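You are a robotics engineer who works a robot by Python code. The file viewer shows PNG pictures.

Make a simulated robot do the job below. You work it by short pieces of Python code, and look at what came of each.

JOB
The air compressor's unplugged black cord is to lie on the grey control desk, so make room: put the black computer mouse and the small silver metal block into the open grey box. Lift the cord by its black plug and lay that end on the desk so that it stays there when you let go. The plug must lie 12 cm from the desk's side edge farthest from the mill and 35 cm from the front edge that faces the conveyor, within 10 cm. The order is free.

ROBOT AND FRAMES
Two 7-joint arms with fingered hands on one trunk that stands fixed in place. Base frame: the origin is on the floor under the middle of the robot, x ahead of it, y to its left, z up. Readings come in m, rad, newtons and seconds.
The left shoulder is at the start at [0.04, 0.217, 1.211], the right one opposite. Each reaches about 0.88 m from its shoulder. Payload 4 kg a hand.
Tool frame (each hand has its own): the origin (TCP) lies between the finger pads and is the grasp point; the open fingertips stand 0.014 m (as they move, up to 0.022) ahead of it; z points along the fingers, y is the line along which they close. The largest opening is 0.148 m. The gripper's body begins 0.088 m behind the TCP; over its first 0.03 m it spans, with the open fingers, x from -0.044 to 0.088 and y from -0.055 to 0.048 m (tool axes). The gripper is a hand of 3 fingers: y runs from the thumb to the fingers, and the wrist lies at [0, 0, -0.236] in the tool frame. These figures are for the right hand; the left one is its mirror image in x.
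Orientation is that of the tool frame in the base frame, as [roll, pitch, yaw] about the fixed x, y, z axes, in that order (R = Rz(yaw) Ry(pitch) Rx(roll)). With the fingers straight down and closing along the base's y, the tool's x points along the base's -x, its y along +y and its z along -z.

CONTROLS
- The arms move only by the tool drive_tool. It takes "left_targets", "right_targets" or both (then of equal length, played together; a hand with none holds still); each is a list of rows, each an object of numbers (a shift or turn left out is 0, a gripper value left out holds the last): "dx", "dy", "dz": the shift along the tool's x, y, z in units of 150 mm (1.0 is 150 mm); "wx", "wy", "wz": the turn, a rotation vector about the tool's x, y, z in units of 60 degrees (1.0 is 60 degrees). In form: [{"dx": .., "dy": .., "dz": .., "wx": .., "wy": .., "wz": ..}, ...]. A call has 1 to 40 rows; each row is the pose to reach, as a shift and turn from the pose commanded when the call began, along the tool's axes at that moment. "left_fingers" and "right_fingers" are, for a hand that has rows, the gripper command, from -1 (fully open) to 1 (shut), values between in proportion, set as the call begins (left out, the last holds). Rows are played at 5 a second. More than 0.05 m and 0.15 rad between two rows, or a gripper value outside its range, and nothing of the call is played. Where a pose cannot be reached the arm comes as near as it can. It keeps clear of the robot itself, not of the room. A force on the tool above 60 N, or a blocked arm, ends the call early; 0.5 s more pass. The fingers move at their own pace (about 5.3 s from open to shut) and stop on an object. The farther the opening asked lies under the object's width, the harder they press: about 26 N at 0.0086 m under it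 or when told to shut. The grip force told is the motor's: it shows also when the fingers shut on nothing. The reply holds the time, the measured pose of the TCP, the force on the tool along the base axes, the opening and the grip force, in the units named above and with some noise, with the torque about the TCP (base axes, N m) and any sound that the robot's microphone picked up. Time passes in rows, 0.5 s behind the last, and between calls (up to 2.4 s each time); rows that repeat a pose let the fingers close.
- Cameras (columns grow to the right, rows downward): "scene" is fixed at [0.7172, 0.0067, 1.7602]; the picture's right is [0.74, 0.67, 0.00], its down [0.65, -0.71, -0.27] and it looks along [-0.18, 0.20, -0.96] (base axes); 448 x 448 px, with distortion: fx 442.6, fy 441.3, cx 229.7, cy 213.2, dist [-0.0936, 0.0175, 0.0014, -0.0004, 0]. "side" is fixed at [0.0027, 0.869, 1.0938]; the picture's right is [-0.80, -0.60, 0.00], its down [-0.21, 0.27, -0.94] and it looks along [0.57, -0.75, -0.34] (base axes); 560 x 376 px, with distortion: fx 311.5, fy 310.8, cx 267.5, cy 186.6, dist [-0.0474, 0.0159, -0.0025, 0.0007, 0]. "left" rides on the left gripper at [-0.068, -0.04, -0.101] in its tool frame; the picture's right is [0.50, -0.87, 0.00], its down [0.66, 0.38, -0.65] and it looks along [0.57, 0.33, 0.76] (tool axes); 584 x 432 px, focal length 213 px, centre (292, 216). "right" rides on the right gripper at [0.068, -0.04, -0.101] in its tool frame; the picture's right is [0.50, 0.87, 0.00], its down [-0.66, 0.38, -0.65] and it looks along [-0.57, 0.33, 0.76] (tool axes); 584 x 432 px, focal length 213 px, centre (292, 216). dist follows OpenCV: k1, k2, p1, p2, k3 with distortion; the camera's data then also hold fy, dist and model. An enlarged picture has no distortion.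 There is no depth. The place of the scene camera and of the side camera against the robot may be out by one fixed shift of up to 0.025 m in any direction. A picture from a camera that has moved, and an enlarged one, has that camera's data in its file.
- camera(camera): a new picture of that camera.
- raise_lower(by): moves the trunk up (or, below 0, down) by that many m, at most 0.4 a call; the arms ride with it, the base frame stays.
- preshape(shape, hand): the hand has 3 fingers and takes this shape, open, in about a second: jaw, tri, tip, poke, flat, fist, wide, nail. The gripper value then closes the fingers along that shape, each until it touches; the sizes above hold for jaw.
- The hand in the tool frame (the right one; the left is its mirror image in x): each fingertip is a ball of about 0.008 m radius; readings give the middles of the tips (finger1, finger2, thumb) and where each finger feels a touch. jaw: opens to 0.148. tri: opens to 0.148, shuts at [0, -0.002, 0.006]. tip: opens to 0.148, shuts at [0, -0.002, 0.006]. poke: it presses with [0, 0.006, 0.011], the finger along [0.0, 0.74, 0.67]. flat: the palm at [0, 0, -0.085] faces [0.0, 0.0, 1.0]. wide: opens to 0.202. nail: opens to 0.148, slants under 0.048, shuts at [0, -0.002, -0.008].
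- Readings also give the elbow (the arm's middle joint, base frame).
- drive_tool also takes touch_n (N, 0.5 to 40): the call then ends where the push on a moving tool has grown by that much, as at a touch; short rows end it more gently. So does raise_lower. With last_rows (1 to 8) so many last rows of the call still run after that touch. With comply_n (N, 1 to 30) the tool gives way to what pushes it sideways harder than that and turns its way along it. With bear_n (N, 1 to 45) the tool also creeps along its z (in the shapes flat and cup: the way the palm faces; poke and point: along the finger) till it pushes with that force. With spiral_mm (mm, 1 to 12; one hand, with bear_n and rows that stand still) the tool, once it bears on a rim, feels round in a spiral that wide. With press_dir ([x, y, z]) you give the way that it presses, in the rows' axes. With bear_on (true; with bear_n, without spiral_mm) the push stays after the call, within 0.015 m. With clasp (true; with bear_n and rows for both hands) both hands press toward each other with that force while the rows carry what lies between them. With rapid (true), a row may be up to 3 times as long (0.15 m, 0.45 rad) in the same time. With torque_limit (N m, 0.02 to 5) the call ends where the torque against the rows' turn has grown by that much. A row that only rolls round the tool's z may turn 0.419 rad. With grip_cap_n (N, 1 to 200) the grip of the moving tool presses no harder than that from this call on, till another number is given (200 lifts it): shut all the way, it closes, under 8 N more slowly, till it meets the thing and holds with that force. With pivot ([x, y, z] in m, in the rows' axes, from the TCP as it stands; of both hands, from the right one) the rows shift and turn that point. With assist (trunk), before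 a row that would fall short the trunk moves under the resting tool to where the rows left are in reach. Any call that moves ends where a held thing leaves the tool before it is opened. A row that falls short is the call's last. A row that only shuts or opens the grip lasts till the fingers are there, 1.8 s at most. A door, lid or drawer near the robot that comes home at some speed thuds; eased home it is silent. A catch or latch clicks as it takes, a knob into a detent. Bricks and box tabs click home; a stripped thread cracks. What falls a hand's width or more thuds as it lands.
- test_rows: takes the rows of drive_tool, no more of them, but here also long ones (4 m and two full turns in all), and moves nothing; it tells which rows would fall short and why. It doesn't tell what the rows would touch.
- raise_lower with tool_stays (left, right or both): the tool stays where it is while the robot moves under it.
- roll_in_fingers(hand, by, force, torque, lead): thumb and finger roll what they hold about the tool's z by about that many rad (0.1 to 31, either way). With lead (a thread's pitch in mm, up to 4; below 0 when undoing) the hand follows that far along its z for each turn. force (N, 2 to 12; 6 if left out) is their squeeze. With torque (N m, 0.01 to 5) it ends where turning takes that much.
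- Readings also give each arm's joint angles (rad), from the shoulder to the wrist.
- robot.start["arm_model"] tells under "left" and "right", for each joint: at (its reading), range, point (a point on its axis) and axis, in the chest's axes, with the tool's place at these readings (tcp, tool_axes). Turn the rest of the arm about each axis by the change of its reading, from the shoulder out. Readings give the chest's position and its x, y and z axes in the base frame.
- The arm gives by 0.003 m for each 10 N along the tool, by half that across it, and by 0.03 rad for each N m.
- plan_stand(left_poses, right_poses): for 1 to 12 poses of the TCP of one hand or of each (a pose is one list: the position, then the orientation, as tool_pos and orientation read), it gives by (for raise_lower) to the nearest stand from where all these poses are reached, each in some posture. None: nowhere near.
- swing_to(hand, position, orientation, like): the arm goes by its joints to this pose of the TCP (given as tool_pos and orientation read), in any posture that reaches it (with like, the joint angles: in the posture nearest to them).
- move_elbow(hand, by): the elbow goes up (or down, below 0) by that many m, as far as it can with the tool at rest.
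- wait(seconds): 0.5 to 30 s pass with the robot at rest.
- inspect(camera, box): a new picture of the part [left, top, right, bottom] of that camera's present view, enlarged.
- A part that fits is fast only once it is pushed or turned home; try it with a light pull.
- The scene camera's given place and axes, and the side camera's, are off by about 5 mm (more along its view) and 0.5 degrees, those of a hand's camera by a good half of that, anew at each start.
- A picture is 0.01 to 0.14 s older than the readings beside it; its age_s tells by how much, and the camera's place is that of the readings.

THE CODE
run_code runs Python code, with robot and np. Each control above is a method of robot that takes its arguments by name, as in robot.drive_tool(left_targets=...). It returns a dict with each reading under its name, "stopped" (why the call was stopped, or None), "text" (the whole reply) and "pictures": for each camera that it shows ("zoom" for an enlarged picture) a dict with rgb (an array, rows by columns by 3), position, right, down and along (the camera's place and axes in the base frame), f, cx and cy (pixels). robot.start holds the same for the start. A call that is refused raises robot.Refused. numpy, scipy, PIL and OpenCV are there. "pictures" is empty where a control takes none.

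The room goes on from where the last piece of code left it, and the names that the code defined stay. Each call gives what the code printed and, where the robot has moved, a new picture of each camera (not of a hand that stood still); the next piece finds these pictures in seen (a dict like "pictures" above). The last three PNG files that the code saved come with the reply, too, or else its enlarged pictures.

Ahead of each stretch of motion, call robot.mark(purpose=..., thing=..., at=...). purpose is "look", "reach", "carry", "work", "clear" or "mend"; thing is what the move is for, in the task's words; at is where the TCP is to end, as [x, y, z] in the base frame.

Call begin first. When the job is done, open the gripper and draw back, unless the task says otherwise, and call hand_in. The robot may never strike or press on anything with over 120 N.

Request:
begin()

```text
The code runs in /workdir/runs/start0.
time: 0.0
left_tool_pos: [0.5042, 0.3669, 1.1417]
left_orientation: [-3.14, -0.003, -3.14]
left_wrist_force: [0.4, -0.4, 0.0]
left_ft_torque: [-0.02, 0.01, 0.01]
left_gripper_width: 0.148
left_grasp_force: 0.1
left_shape: jaw
left_fingertips: [[-0.0704, 0.0417, 0.0056], [0.0712, 0.0406, 0.0059], [0.0005, -0.0822, 0.0063]]
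left_joint angles: [1.918, 0.939, -1.56, 1.522, -2.269, 2.377, -1.85]
left_elbow: [0.266, 0.4891, 1.2914]
right_tool_pos: [0.4854, -0.0957, 1.0943]
right_orientation: [3.141, -0.002, -3.141]
right_wrist_force: [-0.3, -0.8, 0.4]
right_ft_torque: [-0.02, -0.03, -0.02]
right_gripper_width: 0.148
right_grasp_force: 0.0
right_shape: jaw
right_fingertips: [[0.071, 0.0411, 0.0061], [-0.0713, 0.0405, 0.0064], [0.0001, -0.0826, 0.006]]
right_joint angles: [1.812, 0.456, -1.531, 1.71, -2.04, 2.073, 2.142]
right_elbow: [0.3716, -0.3503, 1.2943]
trunk travel left (down, up): [-0.382, 0.124]
chest position: [0.0047, 0.0012, 1.2101]
chest axes: [[1.0, 0.0, -0.0047], [0.0, 1.0, -0.0011], [0.0047, 0.0011, 1.0]]
at 0 s; pictures: scene, right, left, side
```

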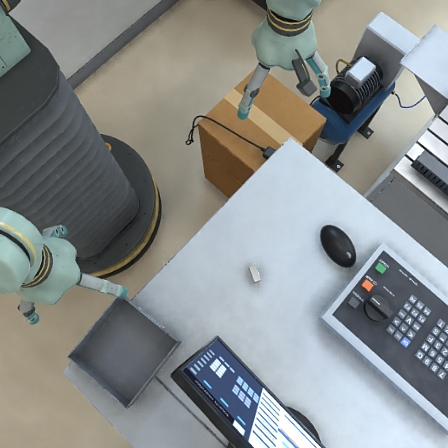

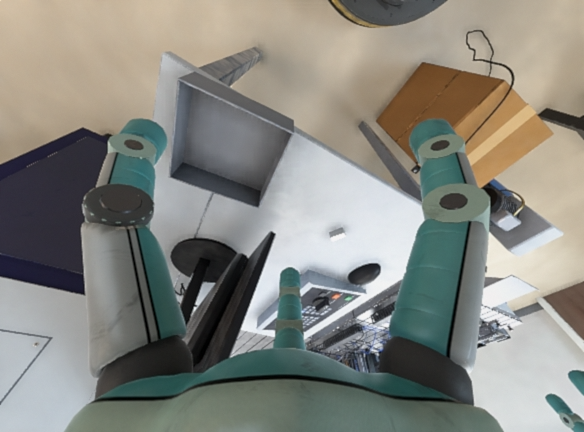

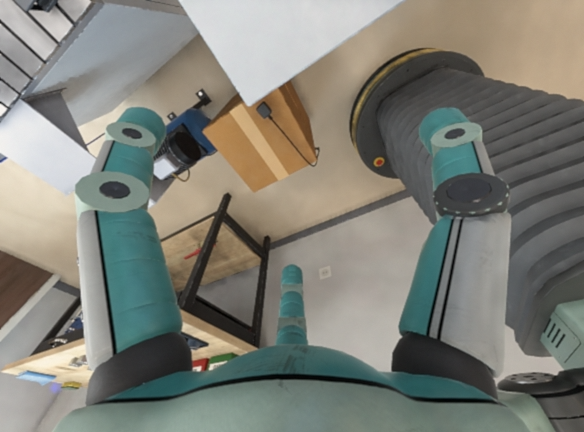

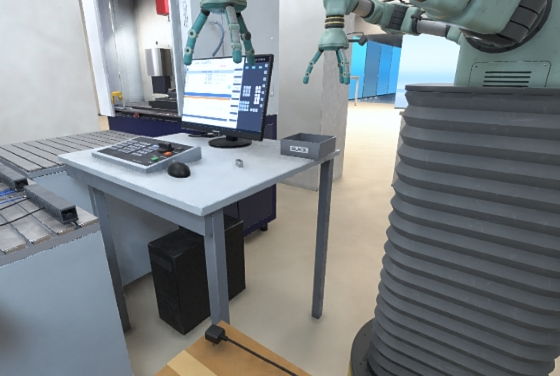

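```python
from PIL import Image
import cv2, json
S=robot.start
print(S.keys())
for k,p in S['pictures'].items():
    print(k,{a:(b if a!='rgb' else b.shape) for a,b in p.items()})
print(S['arm_model'])
for k in ['scene','side','left']:
    im=Image.fromarray(S['pictures'][k]['rgb']); im=im.resize((im.width*2,im.height*2),Image.LANCZOS); im.save(k+'0.png')
```

```text
dict_keys(['stopped', 'text', 'time', 'left_tool_pos', 'left_orientation', 'left_wrist_force', 'left_ft_torque', 'left_gripper_width', 'left_grasp_force', 'left_shape', 'left_fingertips', 'left_joint angles', 'left_elbow', 'right_tool_pos', 'right_orientation', 'right_wrist_force', 'right_ft_torque', 'right_gripper_width', 'right_grasp_force', 'right_shape', 'right_fingertips', 'right_joint angles', 'right_elbow', 'trunk travel left (down, up)', 'chest position', 'chest axes', 'pictures', 'arm_model'])
scene {'position': array([0.7172, 0.0067, 1.7602]), 'right': array([0.7385, 0.6743, 0.    ]), 'down': array([ 0.6485, -0.7102, -0.274 ]), 'along': array([-0.1847,  0.2023, -0.9617]), 'f': 442.6, 'cx': 229.7, 'cy': 213.2, 'fy': 441.3, 'dist': array([-0.0936,  0.0175,  0.0014, -0.0004,  0.    ]), 'model': 'radial', 'age_s': 0.073, 'rgb': (448, 448, 3)}
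right {'position': array([ 0.4169, -0.1342,  1.1959]), 'right': array([-0.5006,  0.8656,  0.0015]), 'down': array([0.656 , 0.3781, 0.6532]), 'along': array([ 0.5649,  0.3281, -0.7571]), 'f': 213.2, 'cx': 292.0, 'cy': 216.0, 'age_s': 0.022, 'rgb': (432, 584, 3)}
left {'position': array([0.5742, 0.3265, 1.2418]), 'right': array([-5.009e-01, -8.656e-01, -1.000e-04]), 'down': array([-0.6555,  0.3793,  0.653 ]), 'along': array([-0.5651,  0.3271, -0.7573]), 'f': 213.2, 'cx': 292.0, 'cy': 216.0, 'age_s': 0.045, 'rgb': (432, 584, 3)}
side {'position': array([0.0027, 0.869 , 1.0938]), 'right': array([-0.7971, -0.6038,  0.    ]), 'down': array([-0.2051,  0.2707, -0.9406]), 'along': array([ 0.5679, -0.7497, -0.3397]), 'f': 311.5, 'cx': 267.5, 'cy': 186.6, 'fy': 310.8, 'dist': array([-0.0474,  0.0159, -0.0025,  0.0007,  0.    ]), 'model': 'radial', 'age_s': 0.033, 'rgb': (376, 560, 3)}
{'left': {'at': [1.91759, 0.93846, -1.56015, 1.52228, -2.2698, 2.37661, -1.85022], 'range': [[-1.15192, 2.96706], [-0.40143, 2.56563], [-2.56563, 2.56563], [0.03491, 2.51327], [-2.86234, 2.86234], [-2.86234, 2.86234], [-3.00197, 3.00197]], 'point': [[0.0343, 0.1451, 0.0011], [0.0343, 0.2153, 0.0012], [0.0951, 0.3037, 0.0236], [0.2596, 0.4921, 0.0845], [0.3445, 0.4681, 0.1166], [0.4917, 0.364, 0.1726], [0.4922, 0.364, 0.1176]], 'axis': [[0.0, -1.0, -0.0011], [-0.3443, -0.001, 0.9388], [-0.5548, -0.8065, -0.2043], [0.3524, -0.0053, -0.9358], [-0.7797, 0.5514, -0.2967], [-0.2432, 0.8317, 0.4991], [-0.0084, -0.0011, 1.0]], 'slides': [False, False, False, False, False, False, False], 'tcp': [0.4937, 0.3642, -0.0631], 'tool_axes': [[-1.0, -0.0002, -0.0084], [-0.0003, 1.0, 0.0011], [0.0084, 0.0011, -1.0]]}, 'right': {'at': [1.81165, 0.45483, -1.53048, 1.71007, -2.03977, 2.07345, 2.14152], 'range': [[-1.15192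, 2.96706], [-0.40143, 2.56563], [-2.56563, 2.56563], [0.03491, 2.51327], [-2.86234, 2.86234], [-2.86234, 2.86234], [-3.00197, 3.00197]], 'point': [[0.0343, -0.1477, 0.0008], [0.0343, -0.2178, 0.0008], [0.1298, -0.266, 0.0246], [0.3651, -0.3514, 0.0848], [0.4186, -0.2763, 0.1021], [0.4736, -0.0969, 0.1238], [0.474, -0.0968, 0.0688]], 'axis': [[0.0, -1.0, -0.0011], [0.2431, 0.001, -0.97], [0.8714, -0.4395, 0.2179], [-0.26, -0.0372, 0.9649], [0.291, 0.9498, 0.115], [-0.4639, 0.7296, -0.5025], [0.0078, 0.0018, -1.0]], 'slides': [False, False, False, False, False, False, False], 'tcp': [0.4754, -0.0965, -0.1119], 'tool_axes': [[-1.0, 0.0, -0.0078], [0.0, 1.0, 0.0018], [0.0078, 0.0018, -1.0]]}}
at 0 s; pictures: scene0.png, side0.png, left0.png
```

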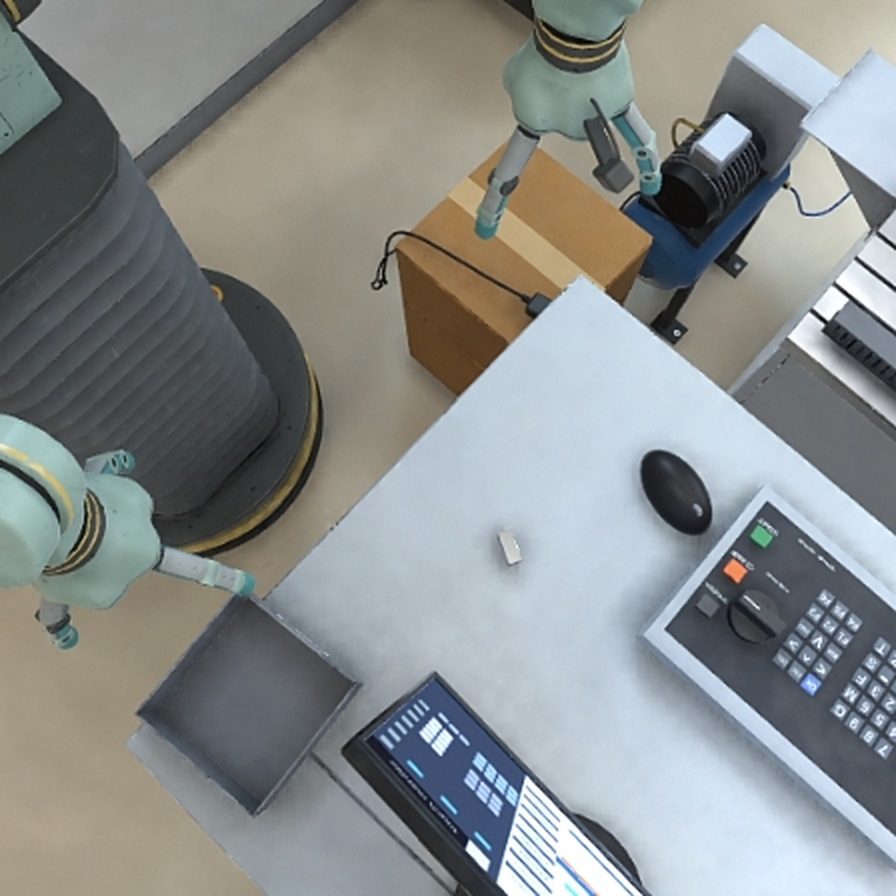

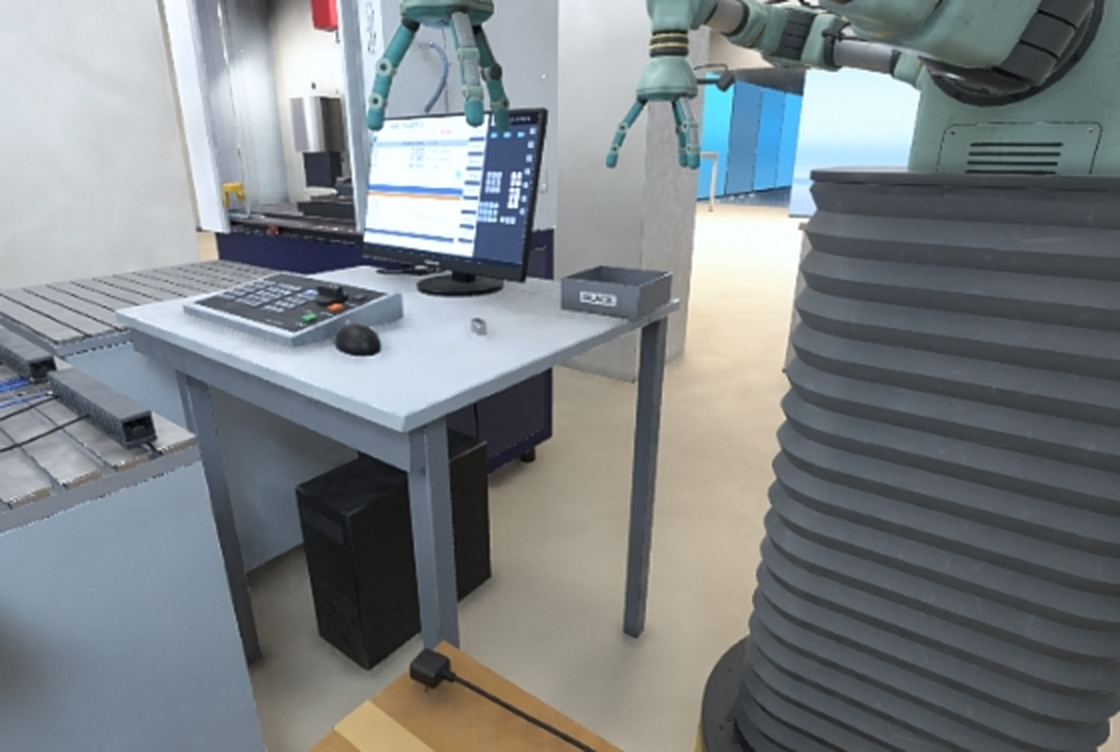

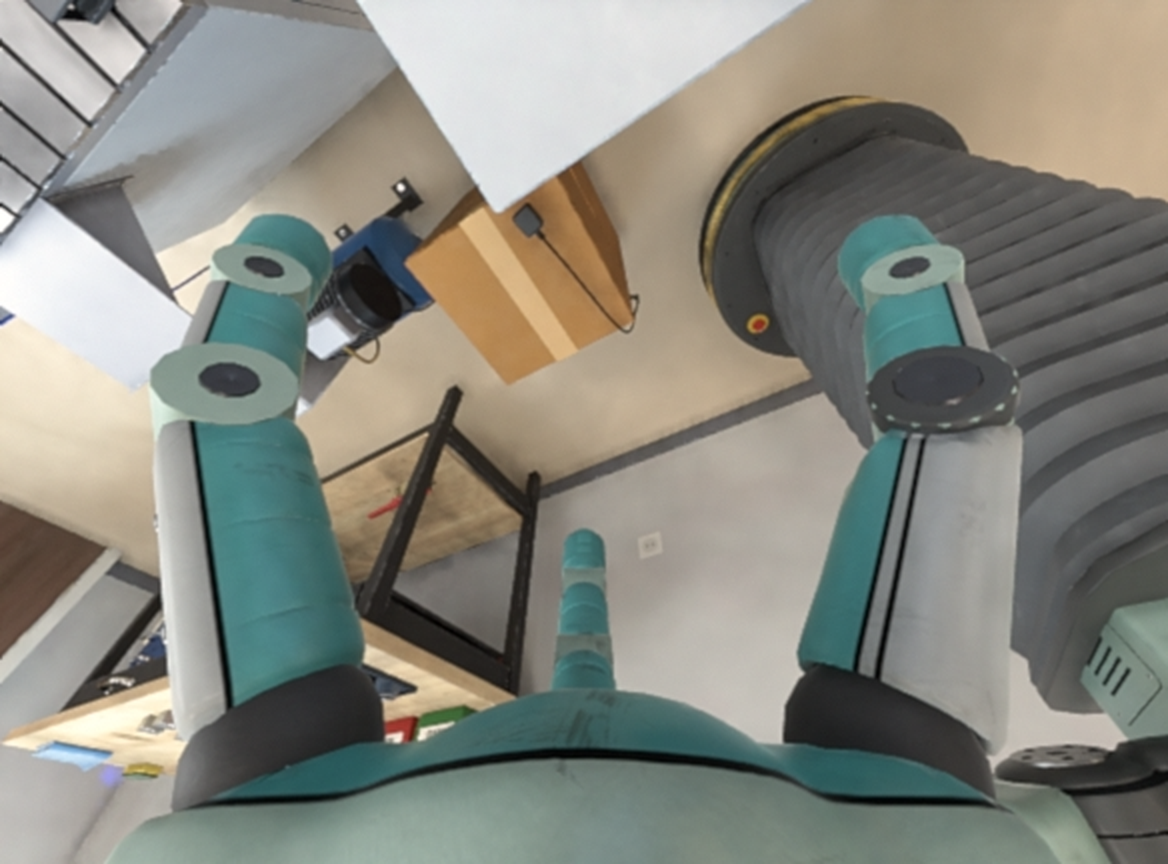

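```python
from scipy.spatial.transform import Rotation as Rot
def ray(p,u,v):
    f=p['f'];fy=p.get('fy',f)
    if 'dist' in p and p['dist'] is not None:
        K=np.array([[f,0,p['cx']],[0,fy,p['cy']],[0,0,1]])
        x,y=cv2.undistortPoints(np.array([[[u,v]]],float),K,np.array(p['dist'],float))[0,0]
    else:
        x=(u-p['cx'])/f;y=(v-p['cy'])/fy
    d=np.array(p['right'])*x+np.array(p['down'])*y+np.array(p['along'])
    return np.array(p['position'],float),d/np.linalg.norm(d)
def onz(p,u,v,z):
    o,d=ray(p,u,v);return o+d*(z-o[2])/d[2]
def tri(*obs):
    A=np.zeros((3,3));b=np.zeros(3);rs=[]
    for p,u,v in obs:
        o,d=ray(p,u,v);M=np.eye(3)-np.outer(d,d);A+=M;b+=M@o;rs.append((o,M))
    X=np.linalg.solve(A,b)
    return X.round(4),[round(float(np.linalg.norm(M@(X-o))),4) for o,M in rs]
def proj(p,X):
    d=np.array(X)-p['position'];x=d@p['right'];y=d@p['down'];z=d@p['along'];x/=z;y/=z
    if 'dist' in p and p['dist'] is not None:
        k1,k2,p1,p2,k3=p['dist'];r2=x*x+y*y;k=1+k1*r2+k2*r2*r2+k3*r2**3
        x,y=x*k+2*p1*x*y+p2*(r2+2*x*x),y*k+p1*(r2+2*y*y)+2*p2*x*y
    return np.array([p['f']*x+p['cx'],p.get('fy',p['f'])*y+p['cy']])
Z={}
def zoom(cam,box,name):
    r=robot.inspect(camera=cam,box=box);p=r['pictures']['zoom'];Z[name]=p
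    Image.fromarray(p['rgb']).save(name+'.png');print(name,p['rgb'].shape,p['f'],p['cx'],p['cy']);return p
P0=S['pictures']
zoom('scene',[175,70,325,220],'z1')
zoom('left',[190,65,340,205],'z2')
zoom('side',[170,300,320,376],'z3')
```

```text
z1 (448, 448, 3) 1298.1 163.0 427.9
z2 (432, 584, 3) 657.7 375.3 465.9
z3 (375, 560, 3) 1136.9 364.6 -375.2
at 0 s; pictures: z1.png, z2.png, z3.png
```

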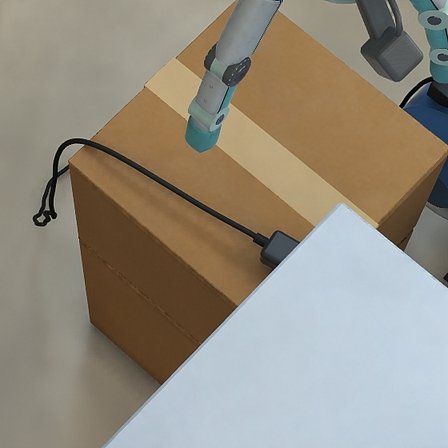

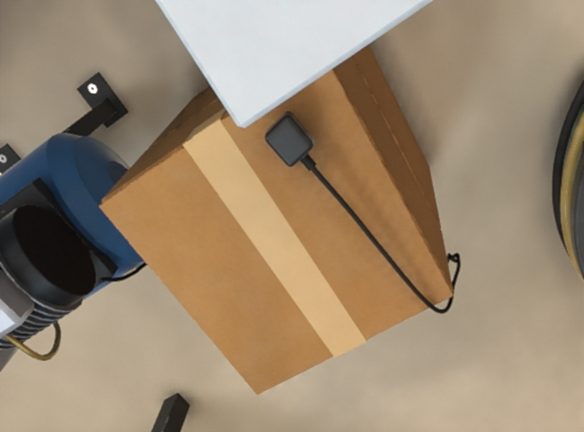

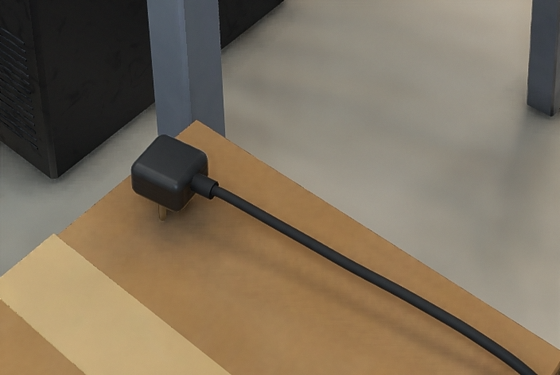

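```python
zoom('side',[195,318,255,358],'z4')
zoom('side',[155,140,265,200],'z5')
zoom('scene',[235,200,365,300],'z6')
```

```text
z4 (375, 560, 3) 2779.3 666.2 -1188.7
z5 (375, 560, 3) 1575.3 572.7 271.8
z6 (448, 448, 3) 1505.8 -18.2 97.0
at 0 s; pictures: z4.png, z5.png, z6.png
```

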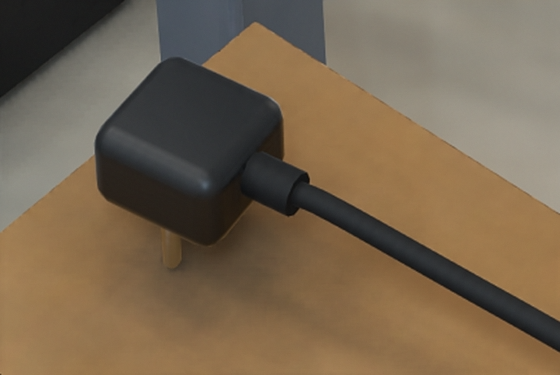

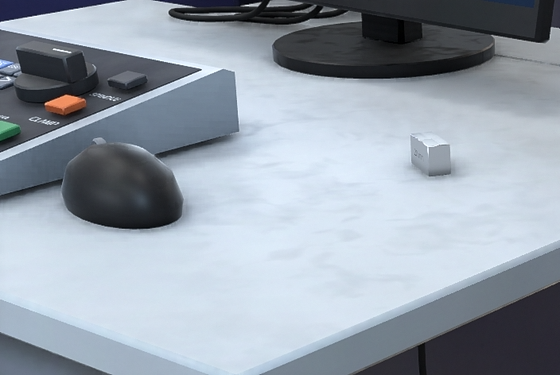

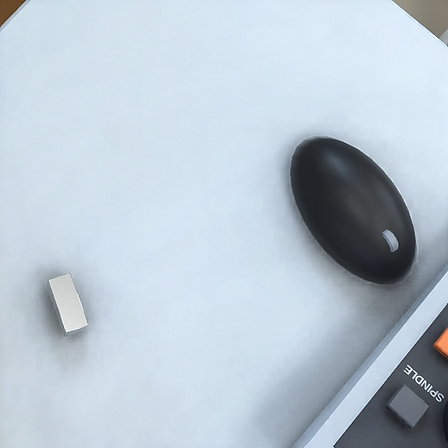

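```python
zoom('right',[370,20,570,230],'z7')
zoom('scene',[50,275,200,425],'z8')
zoom('side',[260,120,350,180],'z9')
```

```text
z7 (432, 584, 3) 438.5 -16.7 403.2
z8 (448, 448, 3) 1256.6 530.3 -176.3
z9 (375, 560, 3) 1932.6 46.4 415.4
at 0 s; pictures: z7.png, z8.png, z9.png
```

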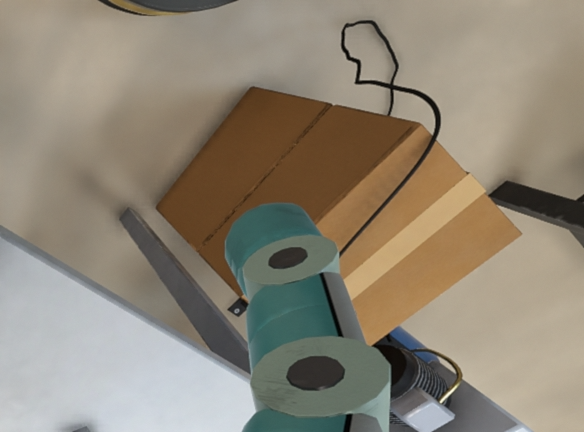

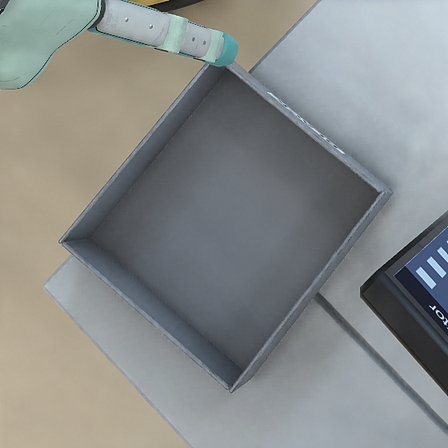

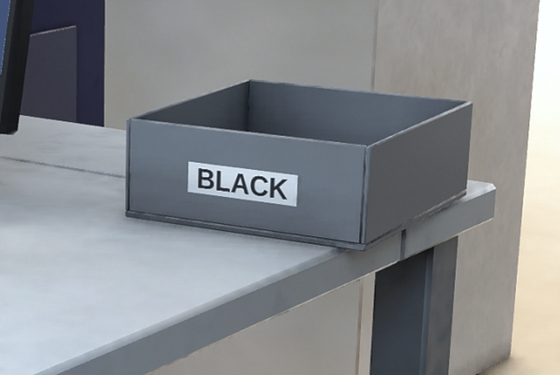

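```python
sc,sd,L,R_=P0['scene'],P0['side'],P0['left'],P0['right']
print('A all',tri((Z['z1'],343,204),(Z['z2'],243,126),(sd,204,209)))
print('A sc-sd',tri((Z['z1'],343,204),(sd,204,209)))
print('A L-sd',tri((Z['z2'],243,126),(sd,204,209)))
print('A L-sc',tri((Z['z2'],243,126),(Z['z1'],343,204)))
print('B',tri((Z['z8'],44,287),(Z['z9'],493,184),(R_,163,53)))
print('B',tri((Z['z8'],44,287),(Z['z9'],493,184)))
print('B',tri((Z['z9'],493,184),(R_,163,53)))
print('box rim near-left',tri((Z['z8'],226,55),(Z['z9'],366,147),(R_,294,119)))
print('box rim far-left',tri((Z['z8'],391,192),(Z['z9'],128,118),(R_,259,207)))
print('box rim far-right',tri((Z['z8'],232,391),(Z['z9'],250,80),(R_,169,177)))
print('box rim near-right',tri((Z['z8'],60,242),(Z['z9'],472,101),(R_,178,79)))
print('block top',tri((Z['z6'],68,302),(Z['z5'],430,139)),tri((Z['z6'],68,302),(Z['z5'],430,139),(R_,337,235)))
print('mouse wheel',tri((Z['z6'],391,240),(Z['z5'],99,140)))
print('plug top',tri((Z['z2'],288,139),(Z['z4'],190,122)))
print('plug relief end',tri((Z['z2'],312,167),(Z['z4'],299,194)),tri((Z['z2'],312,167),(Z['z4'],299,194),(Z['z1'],255,237)))
print('carton corner',tri((Z['z2'],453,296),(Z['z1'],69,162),(Z['z7'],420,124)))
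print('carton corner2',tri((Z['z2'],102,203),(Z['z1'],448,148)))
print('carton corner3',tri((Z['z2'],258,394),(Z['z7'],521,233)))
for h in ['left','right']:
    Rm=Rot.from_euler('xyz',S[h+'_orientation']).as_matrix()
    for t in S[h+'_fingertips']:
        X=np.array(S[h+'_tool_pos'])+Rm@np.array(t)
        print(h,X.round(3),proj(sc,X).round(1),proj(sd,X).round(1))
```

```text
A all (array([0.5168, 0.4431, 0.8051]), [0.0023, 0.0089, 0.0075])
A sc-sd (array([0.5124, 0.4411, 0.8053]), [0.0031, 0.0031])
A L-sd (array([0.5186, 0.4424, 0.8041]), [0.0081, 0.0081])
A L-sc (array([0.5198, 0.4447, 0.8086]), [0.0054, 0.0054])
B (array([ 0.5169, -0.2798,  0.8143]), [0.0057, 0.0063, 0.0107])
B (array([ 0.5109, -0.2793,  0.8111]), [0.0004, 0.0004])
B (array([ 0.5223, -0.2856,  0.8095]), [0.0075, 0.0075])
box rim near-left (array([ 0.4999, -0.079 ,  0.8684]), [0.0052, 0.0021, 0.0044])
box rim far-left (array([ 0.6548, -0.0634,  0.8767]), [0.003, 0.008, 0.0095])
box rim far-right (array([ 0.6668, -0.2202,  0.8779]), [0.0043, 0.0096, 0.0123])
box rim near-right (array([ 0.5165, -0.2356,  0.8755]), [0.0056, 0.0074, 0.0115])
block top (array([0.6675, 0.1416, 0.8301]), [0.001, 0.001]) (array([0.672 , 0.1409, 0.8359]), [0.0049, 0.0067, 0.0095])
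mouse wheel (array([0.7902, 0.3031, 0.8439]), [0.0016, 0.0016])
plug top (array([0.4543, 0.4917, 0.5176]), [0.0061, 0.0061])
plug relief end (array([0.4185, 0.4872, 0.5116]), [0.0058, 0.0058]) (array([0.415 , 0.4872, 0.5142]), [0.0088, 0.0033, 0.0058])
carton corner (array([0.2077, 0.4251, 0.5038]), [0.0044, 0.0064, 0.0022])
carton corner2 (array([0.5164, 0.6388, 0.6371]), [0.0052, 0.0052])
carton corner3 (array([0.2096, 0.7219, 0.4993]), [0.0023, 0.0023])
left [0.575 0.409 1.136] [331.8  86.1] [183.8  54.2]
left [0.433 0.407 1.136] [265.4  37.2] [233.1  51. ]
left [0.504 0.285 1.136] [248.6 109.5] [247.2  55.6]
right [ 0.414 -0.055  1.088] [ 61.8 233. ] [344.1  76.8]
right [ 0.557 -0.055  1.088] [123.7 295.1] [303.3  76.7]
right [ 0.485 -0.178  1.088] [ 33.2 322.6] [339.8  76.6]
at 0 s; pictures: none, as the robot has not moved
```

```python
def tips(r,h):
    Rm=Rot.from_euler('xyz',r[h+'_orientation']).as_matrix()
    return [np.array(r[h+'_tool_pos'])+Rm@np.array(t) for t in r[h+'_fingertips']]
def annot(p,pts,name,scale=2):
    im=cv2.resize(np.ascontiguousarray(p['rgb']),None,fx=scale,fy=scale,interpolation=cv2.INTER_CUBIC)
    for X in pts:
        u,v=(proj(p,X)+0.5)*scale-0.5
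        if abs(u)<1e4 and abs(v)<1e4: cv2.drawMarker(im,(int(round(u)),int(round(v))),(255,0,0),cv2.MARKER_CROSS,10,1)
    Image.fromarray(im).save(name+'.png')
T=tips(S,'left')+tips(S,'right')
a=zoom('scene',[230,40,340,150],'c1');b=zoom('scene',[15,215,135,335],'c2');c=zoom('side',[170,0,370,110],'c3')
annot(a,T,'c1');annot(b,T,'c2');annot(c,T,'c3')
for p in (a,b,c): print([ (proj(p,X)*2).round(0) for X in T])
```

```text
c1 (448, 448, 3) 1736.9 2.1 697.3
c2 (448, 448, 3) 1577.8 786.7 -2.7
c3 (375, 560, 3) 858.2 273.3 554.9
[array([817., 379.]), array([289., -15.]), array([153., 573.]), array([-1331.,  1552.]), array([-834., 2044.]), array([-1574.,  2275.])]
[array([2312., -928.]), array([ 1832., -1286.]), array([1709., -751.]), array([361., 138.]), array([812., 584.]), array([140., 794.])]
[array([ 81., 373.]), array([355., 356.]), array([434., 382.]), array([971., 501.]), array([745., 501.]), array([947., 500.])]
at 0 s; pictures: c1.png, c2.png, c3.png
```

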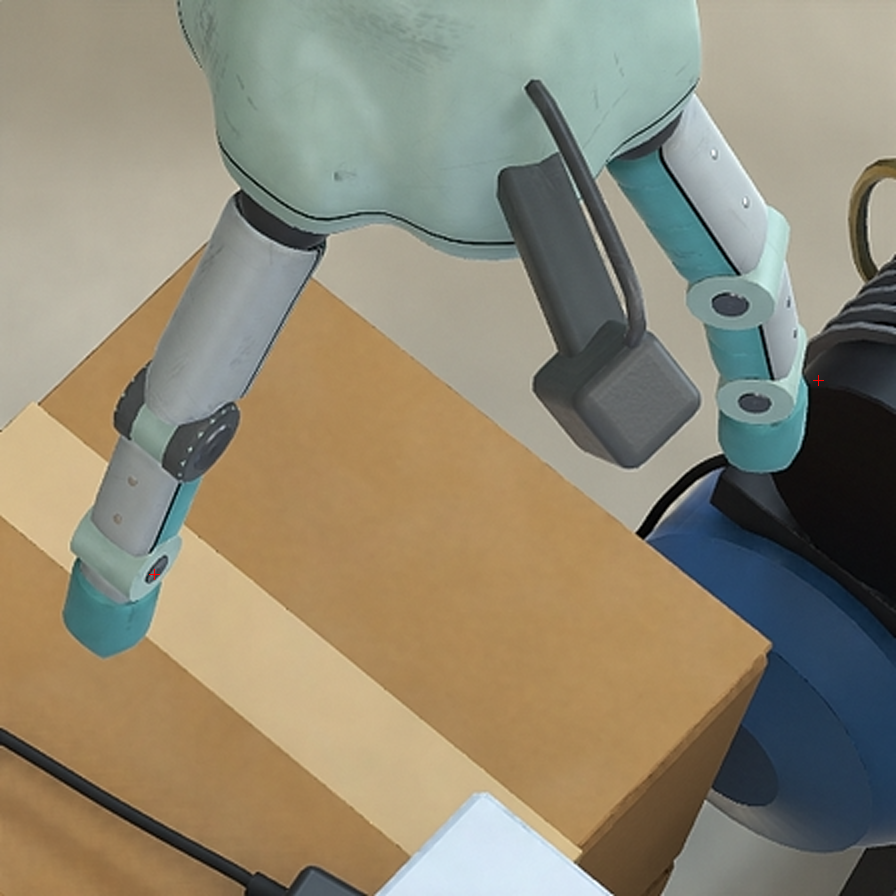

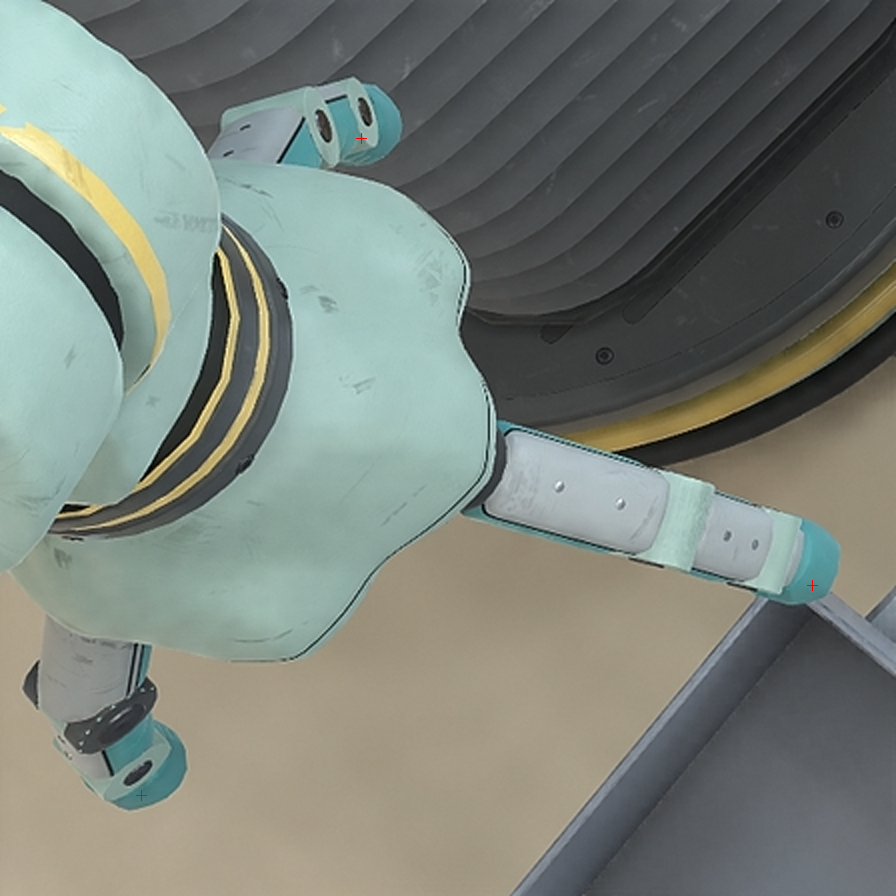

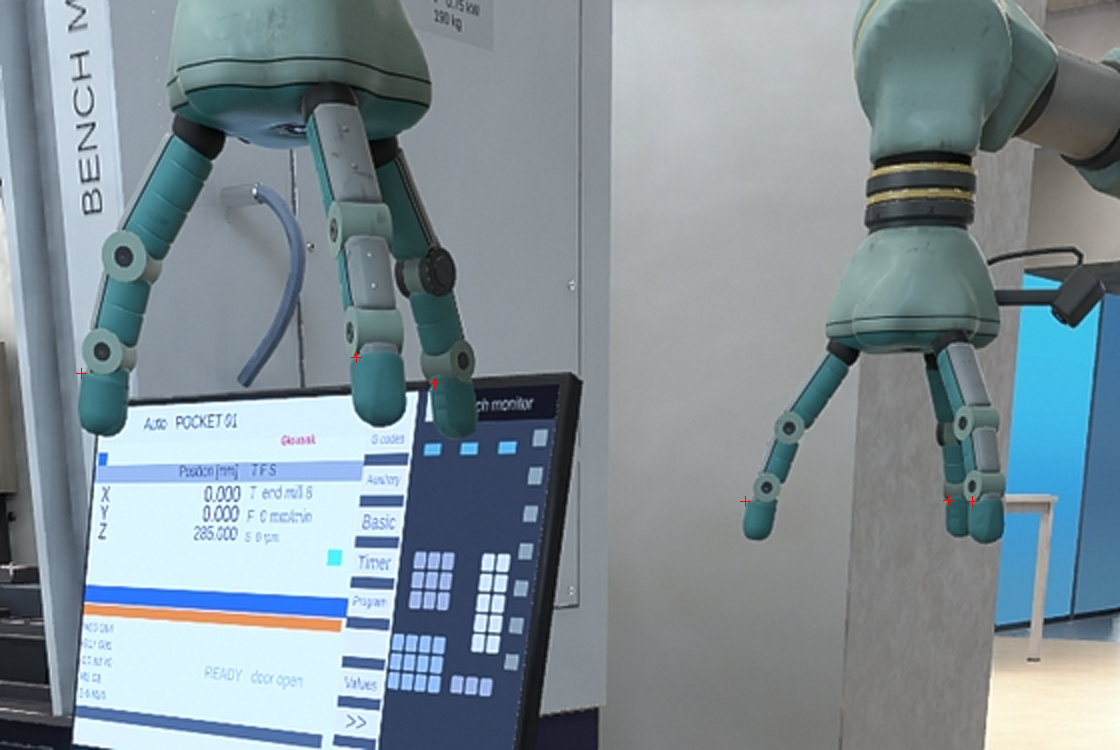

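```python
zoom('right',[145,40,315,215],'r1')
zoom('right',[305,205,405,305],'r2')
zoom('side',[40,130,240,250],'s1')
```

```text
r1 (432, 584, 3) 526.2 445.1 434.5
r2 (432, 584, 3) 920.8 19.8 47.5
s1 (375, 560, 3) 847.3 634.8 176.6
at 0 s; pictures: r1.png, r2.png, s1.png
```

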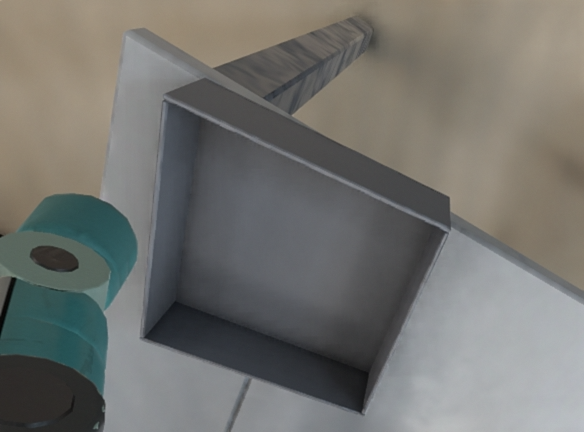

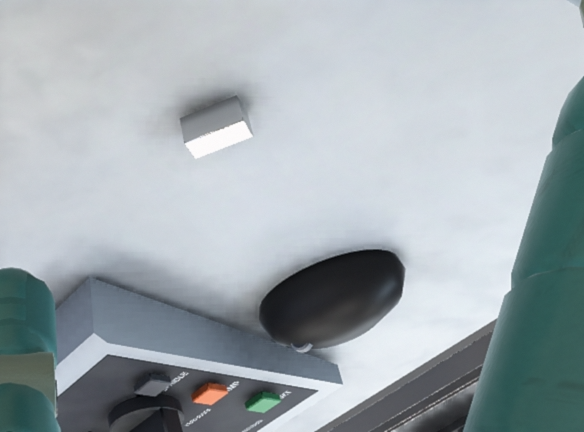

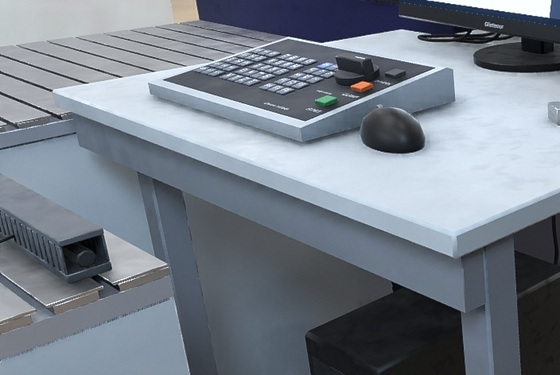

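```python
from scipy.optimize import least_squares
camof={'z1':'scene','z6':'scene','z8':'scene','c1':'scene','c2':'scene','sc':'scene','z2':'left','L':'left','z3':'side','z4':'side','z5':'side','z9':'side','c3':'side','s1':'side','sd':'side','z7':'right','r1':'right','r2':'right','R':'right'}
Z.update(sc=sc,sd=sd,L=L,R=R_)
h=lambda u,v:((u+.5)/2-.5,(v+.5)/2-.5)
known=[('c1',*h(761,436),T[0]),('c1',*h(108,622),T[2]),('c2',*h(370,123),T[3]),('c2',*h(805,566),T[4]),('c2',*h(148,772),T[5]),
('c3',*h(102,414),T[0]),('c3',*h(379,403),T[1]),('c3',*h(456,419),T[2]),('c3',*h(986,528),T[3]),('c3',*h(757,526),T[4]),('c3',*h(959,523),T[5])]
corr={'A':[('z1',343,205),('z2',243,124),('s1',456,234)],
'B':[('z8',45,287),('z9',492,183),('r1',127,34)],
'b_nl':[('z9',366,147),('r1',449,230)],
'b_fl':[('z8',391,192),('z9',128,118),('r1',364,414)],
'b_fr':[('z8',232,391),('z9',250,80),('r1',140,337)],
'b_nr':[('z8',60,242),('z9',472,101),('r1',164,97)],
'block':[('z6',68,302),('z5',430,139),('r2',218,139)],
'wheel':[('z6',391,240),('z5',99,141),('r2',302,348)],
'green':[('sc',*h(762,535)),('s1',326,100),('r2',263,404)],
'orange':[('sc',*h(735,571)),('s1',362,86),('r2',210,395),('z5',65,102)],
'greyb':[('z6',408,406),('s1',396,72),('r2',153,387),('z5',127,77)],
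'plug':[('z2',288,139),('z4',190,122)],
'relief':[('z2',312,167),('z4',299,194),('z1',255,237)],
'cart1':[('z2',453,296),('z1',69,162),('z7',420,124)],
'cart3':[('z2',258,394),('z7',521,233)],
'tape1':[('z2',367,341),('z1',144,87),('z7',469,173)],
'tape2':[('z2',334,358),('z1',177,57),('z7',485,189)],
'tape3':[('z2',219,120),('z3',53,233)],
}
cams=['scene','side','left','right']
def adj(p,cam,x):
    i=cams.index(cam);q=dict(p)
    dt=x[3+6*i:6+6*i];rv=x[6+6*i:9+6*i]
    M=np.array([p['right'],p['down'],p['along']]).T
    if i<2:
        q['position']=np.array(p['position'])+dt+x[:3];M2=Rot.from_rotvec(rv).as_matrix()@M
    else:
        q['position']=np.array(p['position'])+M@dt;M2=M@Rot.from_rotvec(rv).as_matrix()
    q['right'],q['down'],q['along']=M2.T
    return q
def fit():
    names=list(corr)
    def res(x):
        r=list(x[:3]/0.015)
        for i in range(4):
            r+=list(x[3+6*i:6+6*i]/(0.004 if i<2 else 0.002));r+=list(x[6+6*i:9+6*i]/np.radians(0.4 if i<2 else 0.3))
        for n,u,v,X in known:
            p=adj(Z[n],camof[n],x);r+=list((proj(p,X)-[u,v])/p['f']/0.002)
        for j,k in enumerate(names):
            X=x[27+3*j:30+3*j]
            for n,u,v in corr[k]:
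                p=adj(Z[n],camof[n],x);r+=list((proj(p,X)-[u,v])/p['f']/0.002)
        return np.array(r)
    x0=np.r_[np.zeros(27),np.concatenate([tri(*[(Z[n],u,v) for n,u,v in corr[k]])[0] for k in names])]
    s=least_squares(res,x0,loss='soft_l1',x_scale=0.01)
    return s,names
s,names=fit();CX=s.x[:27]
print(s.cost,CX[:3].round(4));print(CX[3:].reshape(4,6).round(4))
C=lambda n:adj(Z[n],camof[n],CX)
for j,k in enumerate(names): print(k,tri(*[(C(n),u,v) for n,u,v in corr[k]]))
```

```text
14.64198559466163 [0.0071 0.0014 0.0182]
[[-0.0002 -0.0005  0.0054  0.002  -0.0039  0.0051]
 [ 0.0007  0.0006 -0.003   0.0022 -0.0007  0.0007]
 [ 0.0002  0.0014  0.0005 -0.0088  0.0011 -0.0014]
 [ 0.0011 -0.0012 -0.0028  0.0051  0.0009  0.0003]]
A (array([0.522 , 0.4457, 0.8237]), [0.0013, 0.0007, 0.0009])
B (array([ 0.5216, -0.2793,  0.824 ]), [0.0009, 0.0006, 0.0005])
b_nl (array([ 0.5076, -0.0769,  0.8836]), [0.0005, 0.0005])
b_fl (array([ 0.66  , -0.0623,  0.8832]), [0.0025, 0.0017, 0.0014])
b_fr (array([ 0.6729, -0.2219,  0.883 ]), [0.0002, 0.0008, 0.0007])
b_nr (array([ 0.5205, -0.2355,  0.8844]), [0.0009, 0.0006, 0.0012])
block (array([0.6767, 0.1449, 0.8444]), [0.0006, 0.0003, 0.0004])
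wheel (array([0.7988, 0.308 , 0.8585]), [0.0001, 0.0001, 0.0])
green (array([0.8666, 0.3318, 0.8602]), [0.0011, 0.0003, 0.0011])
orange (array([0.867 , 0.2814, 0.867 ]), [0.0003, 0.0004, 0.0002, 0.0005])
greyb (array([0.8669, 0.2315, 0.8747]), [0.0003, 0.0007, 0.0004, 0.0004])
plug (array([0.4542, 0.4951, 0.538 ]), [0.0004, 0.0004])
relief (array([0.4184, 0.4904, 0.5323]), [0.001, 0.0003, 0.0013])
cart1 (array([0.1998, 0.4321, 0.4966]), [0.0006, 0.0002, 0.0004])
cart3 (array([0.1989, 0.7298, 0.4938]), [0.0003, 0.0003])
tape1 (array([0.1986, 0.5546, 0.4996]), [0.0005, 0.0006, 0.0004])
tape2 (array([0.1949, 0.6099, 0.4903]), [0.0013, 0.0018, 0.0006])
tape3 (array([0.4988, 0.5555, 0.5009]), [0.0004, 0.0004])
at 0 s; pictures: none, as the robot has not moved
```

```python
DZ=0.824
print('desk C',onz(C('s1'),54,91,DZ))
print('desk far',onz(C('s1'),398,29,DZ))
print('block top',[onz(C('z6'),u,v,0.8444).round(4) for u,v in [(48,279),(69,273),(88,324),(66,332)]])
print('block top r',[onz(C('r2'),u,v,0.8444).round(4) for u,v in [(185,143),(243,121),(252,136),(196,158)]])
print('mouse',[onz(C('z6'),u,v,0.835).round(4) for u,v in [(313,137),(398,282),(317,238),(390,185)]])
print('plug',[onz(C('z2'),u,v,0.535).round(4) for u,v in [(289,112),(313,143),(289,166),(264,137)]])
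print('plug',[onz(C('z4'),u,v,0.535).round(4) for u,v in [(177,60),(278,108),(207,187),(99,138)]])
print('pin',onz(C('z4'),172,266,0.497))
print('carton',onz(C('z4'),255,22,0.497),onz(C('z2'),102,203,0.497),onz(C('z1'),448,148,0.497))
print('panel', onz(C('s1'),302,143,DZ),onz(C('s1'),454,101,DZ),onz(C('s1'),149,93,DZ))
print('monitor top right',tri((C('c3'),*h(578,376)),(C('z8'),361,291),(C('R'),273,232)))
print('monitor bottom right',tri((C('sd'),*h(525,282)),(C('sc'),*h(437,673))))
def topview(p,z,xr,yr,res,name):
    xs=np.arange(xr[1],xr[0],-res);ys=np.arange(yr[1],yr[0],-res)
    X,Y=np.meshgrid(xs,ys,indexing='ij');Pn=np.stack([X,Y,np.full_like(X,z)],-1)
    uv=proj(p,Pn.reshape(-1,3)).reshape(2,*X.shape).astype(np.float32)
    im=cv2.remap(np.ascontiguousarray(p['rgb']),uv[0],uv[1],cv2.INTER_CUBIC)
    st=0.1 if res>0.0005 else 0.02
    for x in np.arange(np.ceil(xr[0]/st)*st,xr[1],st):
        r=int((xr[1]-x)/res);cv2.line(im,(0,r),(im.shape[1],r),(255,0,0),1);cv2.putText(im,'%.2f'%x,(0,r-2),0,0.4,(255,255,0))
    for y in np.arange(np.ceil(yr[0]/st)*st,yr[1],st):
        c=int((yr[1]-y)/res);cv2.line(im,(c,0),(c,im.shape[0]),(255,0,0),1);cv2.putText(im,'%.2f'%y,(c,10),0,0.4,(255,255,0))
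    Image.fromarray(im).save(name+'.png')
topview(C('sc'),DZ,(0.3,1.4),(-0.4,0.8),0.0015,'t1')
topview(C('sd'),DZ,(0.3,2.3),(-0.9,1.1),0.0025,'t2')
zoom('side',[0,0,300,260],'s2')
```

```text
desk C [1.33333831 0.44940834 0.824     ]
desk far [ 1.34502435 -0.14108592  0.824     ]
block top [array([0.6573, 0.1471, 0.8444]), array([0.6644, 0.1589, 0.8444]), array([0.6944, 0.1431, 0.8444]), array([0.6876, 0.1301, 0.8444])]
block top r [array([0.6887, 0.131 , 0.8444]), array([0.6592, 0.1479, 0.8444]), array([0.6659, 0.1596, 0.8444]), array([0.6955, 0.1437, 0.8444])]
mouse [array([0.7212, 0.3345, 0.835 ]), array([0.8208, 0.2976, 0.835 ]), array([0.7652, 0.2847, 0.835 ]), array([0.7779, 0.3435, 0.835 ])]
plug [array([0.4735, 0.4813, 0.535 ]), array([0.4385, 0.4765, 0.535 ]), array([0.4325, 0.5099, 0.535 ]), array([0.4675, 0.5157, 0.535 ])]
plug [array([0.4747, 0.48  , 0.535 ]), array([0.4411, 0.4754, 0.535 ]), array([0.4372, 0.505 , 0.535 ]), array([0.4713, 0.5109, 0.535 ])]
pin [0.45392302 0.50460407 0.497     ]
carton [0.49791713 0.43007696 0.497     ] [0.49686123 0.72316948 0.497     ] [0.49375681 0.72710041 0.497     ]
panel [0.84772661 0.37976155 0.824     ] [0.85118212 0.15580152 0.824     ] [1.21673003 0.37613115 0.824     ]
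monitor top right (array([ 0.6493, -0.0656,  1.1007]), [0.0817, 0.0556, 0.1078])
monitor bottom right (array([ 0.7053, -0.0058,  0.8806]), [0.0041, 0.0041])
s2 (375, 560, 3) 435.1 428.3 268.4
at 0 s; pictures: t1.png, t2.png, s2.png
```

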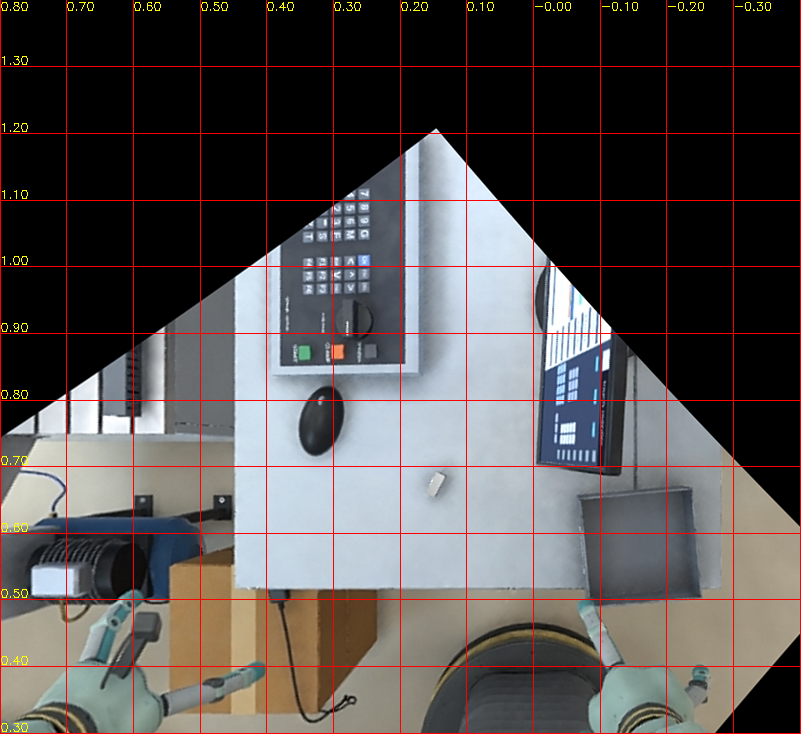

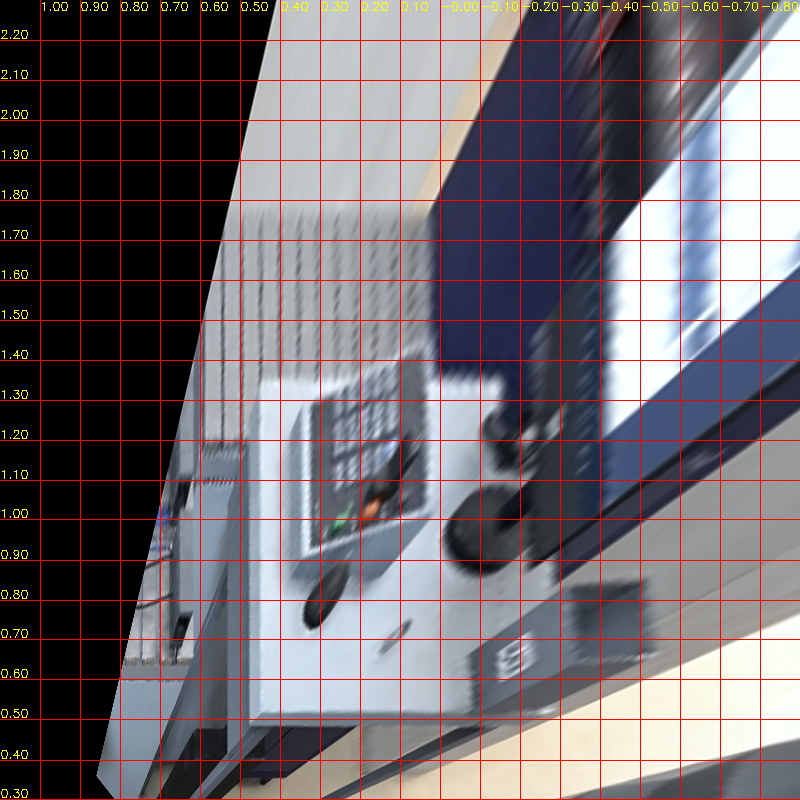

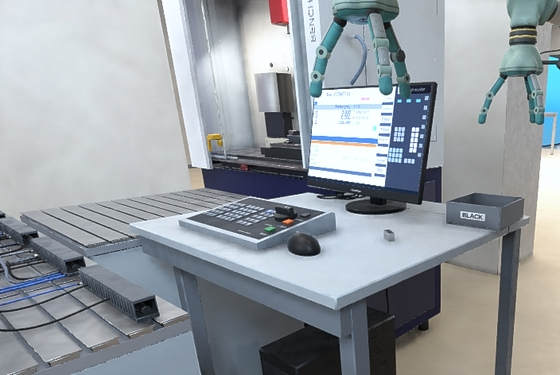

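```python
camof.update(k1='right',k2='scene',k3='left',m1='side',m2='scene',m3='right',s2='side')
zoom('right',[450,20,540,130],'k1')
zoom('scene',[170,95,245,170],'k2')
zoom('left',[140,110,250,200],'k3')
```

```text
k1 (432, 584, 3) 837.1 -505.2 769.7
k2 (448, 448, 3) 2599.2 355.7 702.5
k3 (432, 584, 3) 1023.2 757.6 508.8
at 0 s; pictures: k1.png, k2.png, k3.png
```

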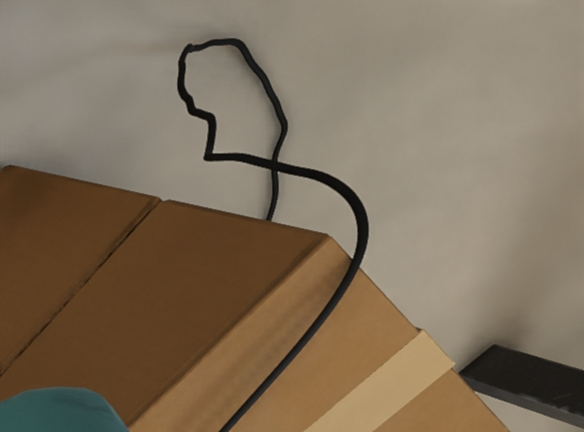

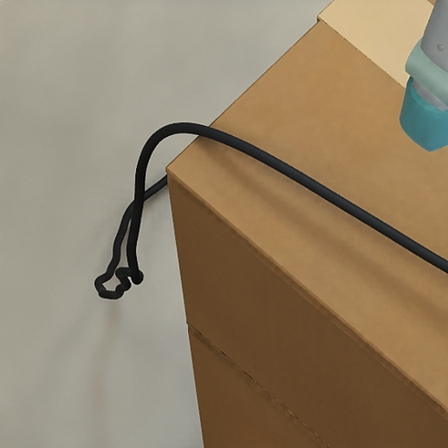

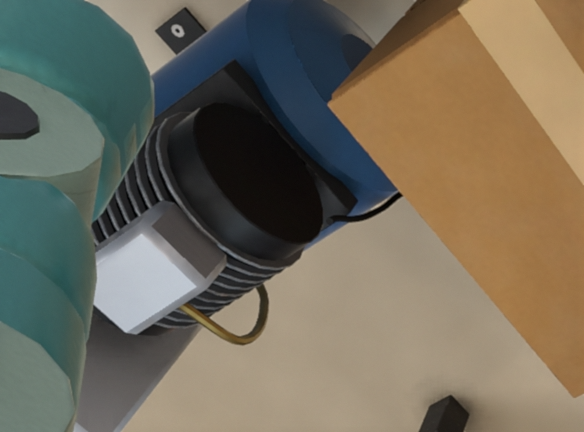

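```python
zoom('side',[155,152,205,188],'m1')
zoom('scene',[305,213,371,279],'m2')
zoom('right',[338,250,392,298],'m3')
```

```text
m1 (375, 560, 3) 3226.9 1191.0 360.0
m2 (448, 448, 3) 2940.3 -501.6 3.4
m3 (432, 584, 3) 1918.4 -365.0 -306.0
at 0 s; pictures: m1.png, m2.png, m3.png
```

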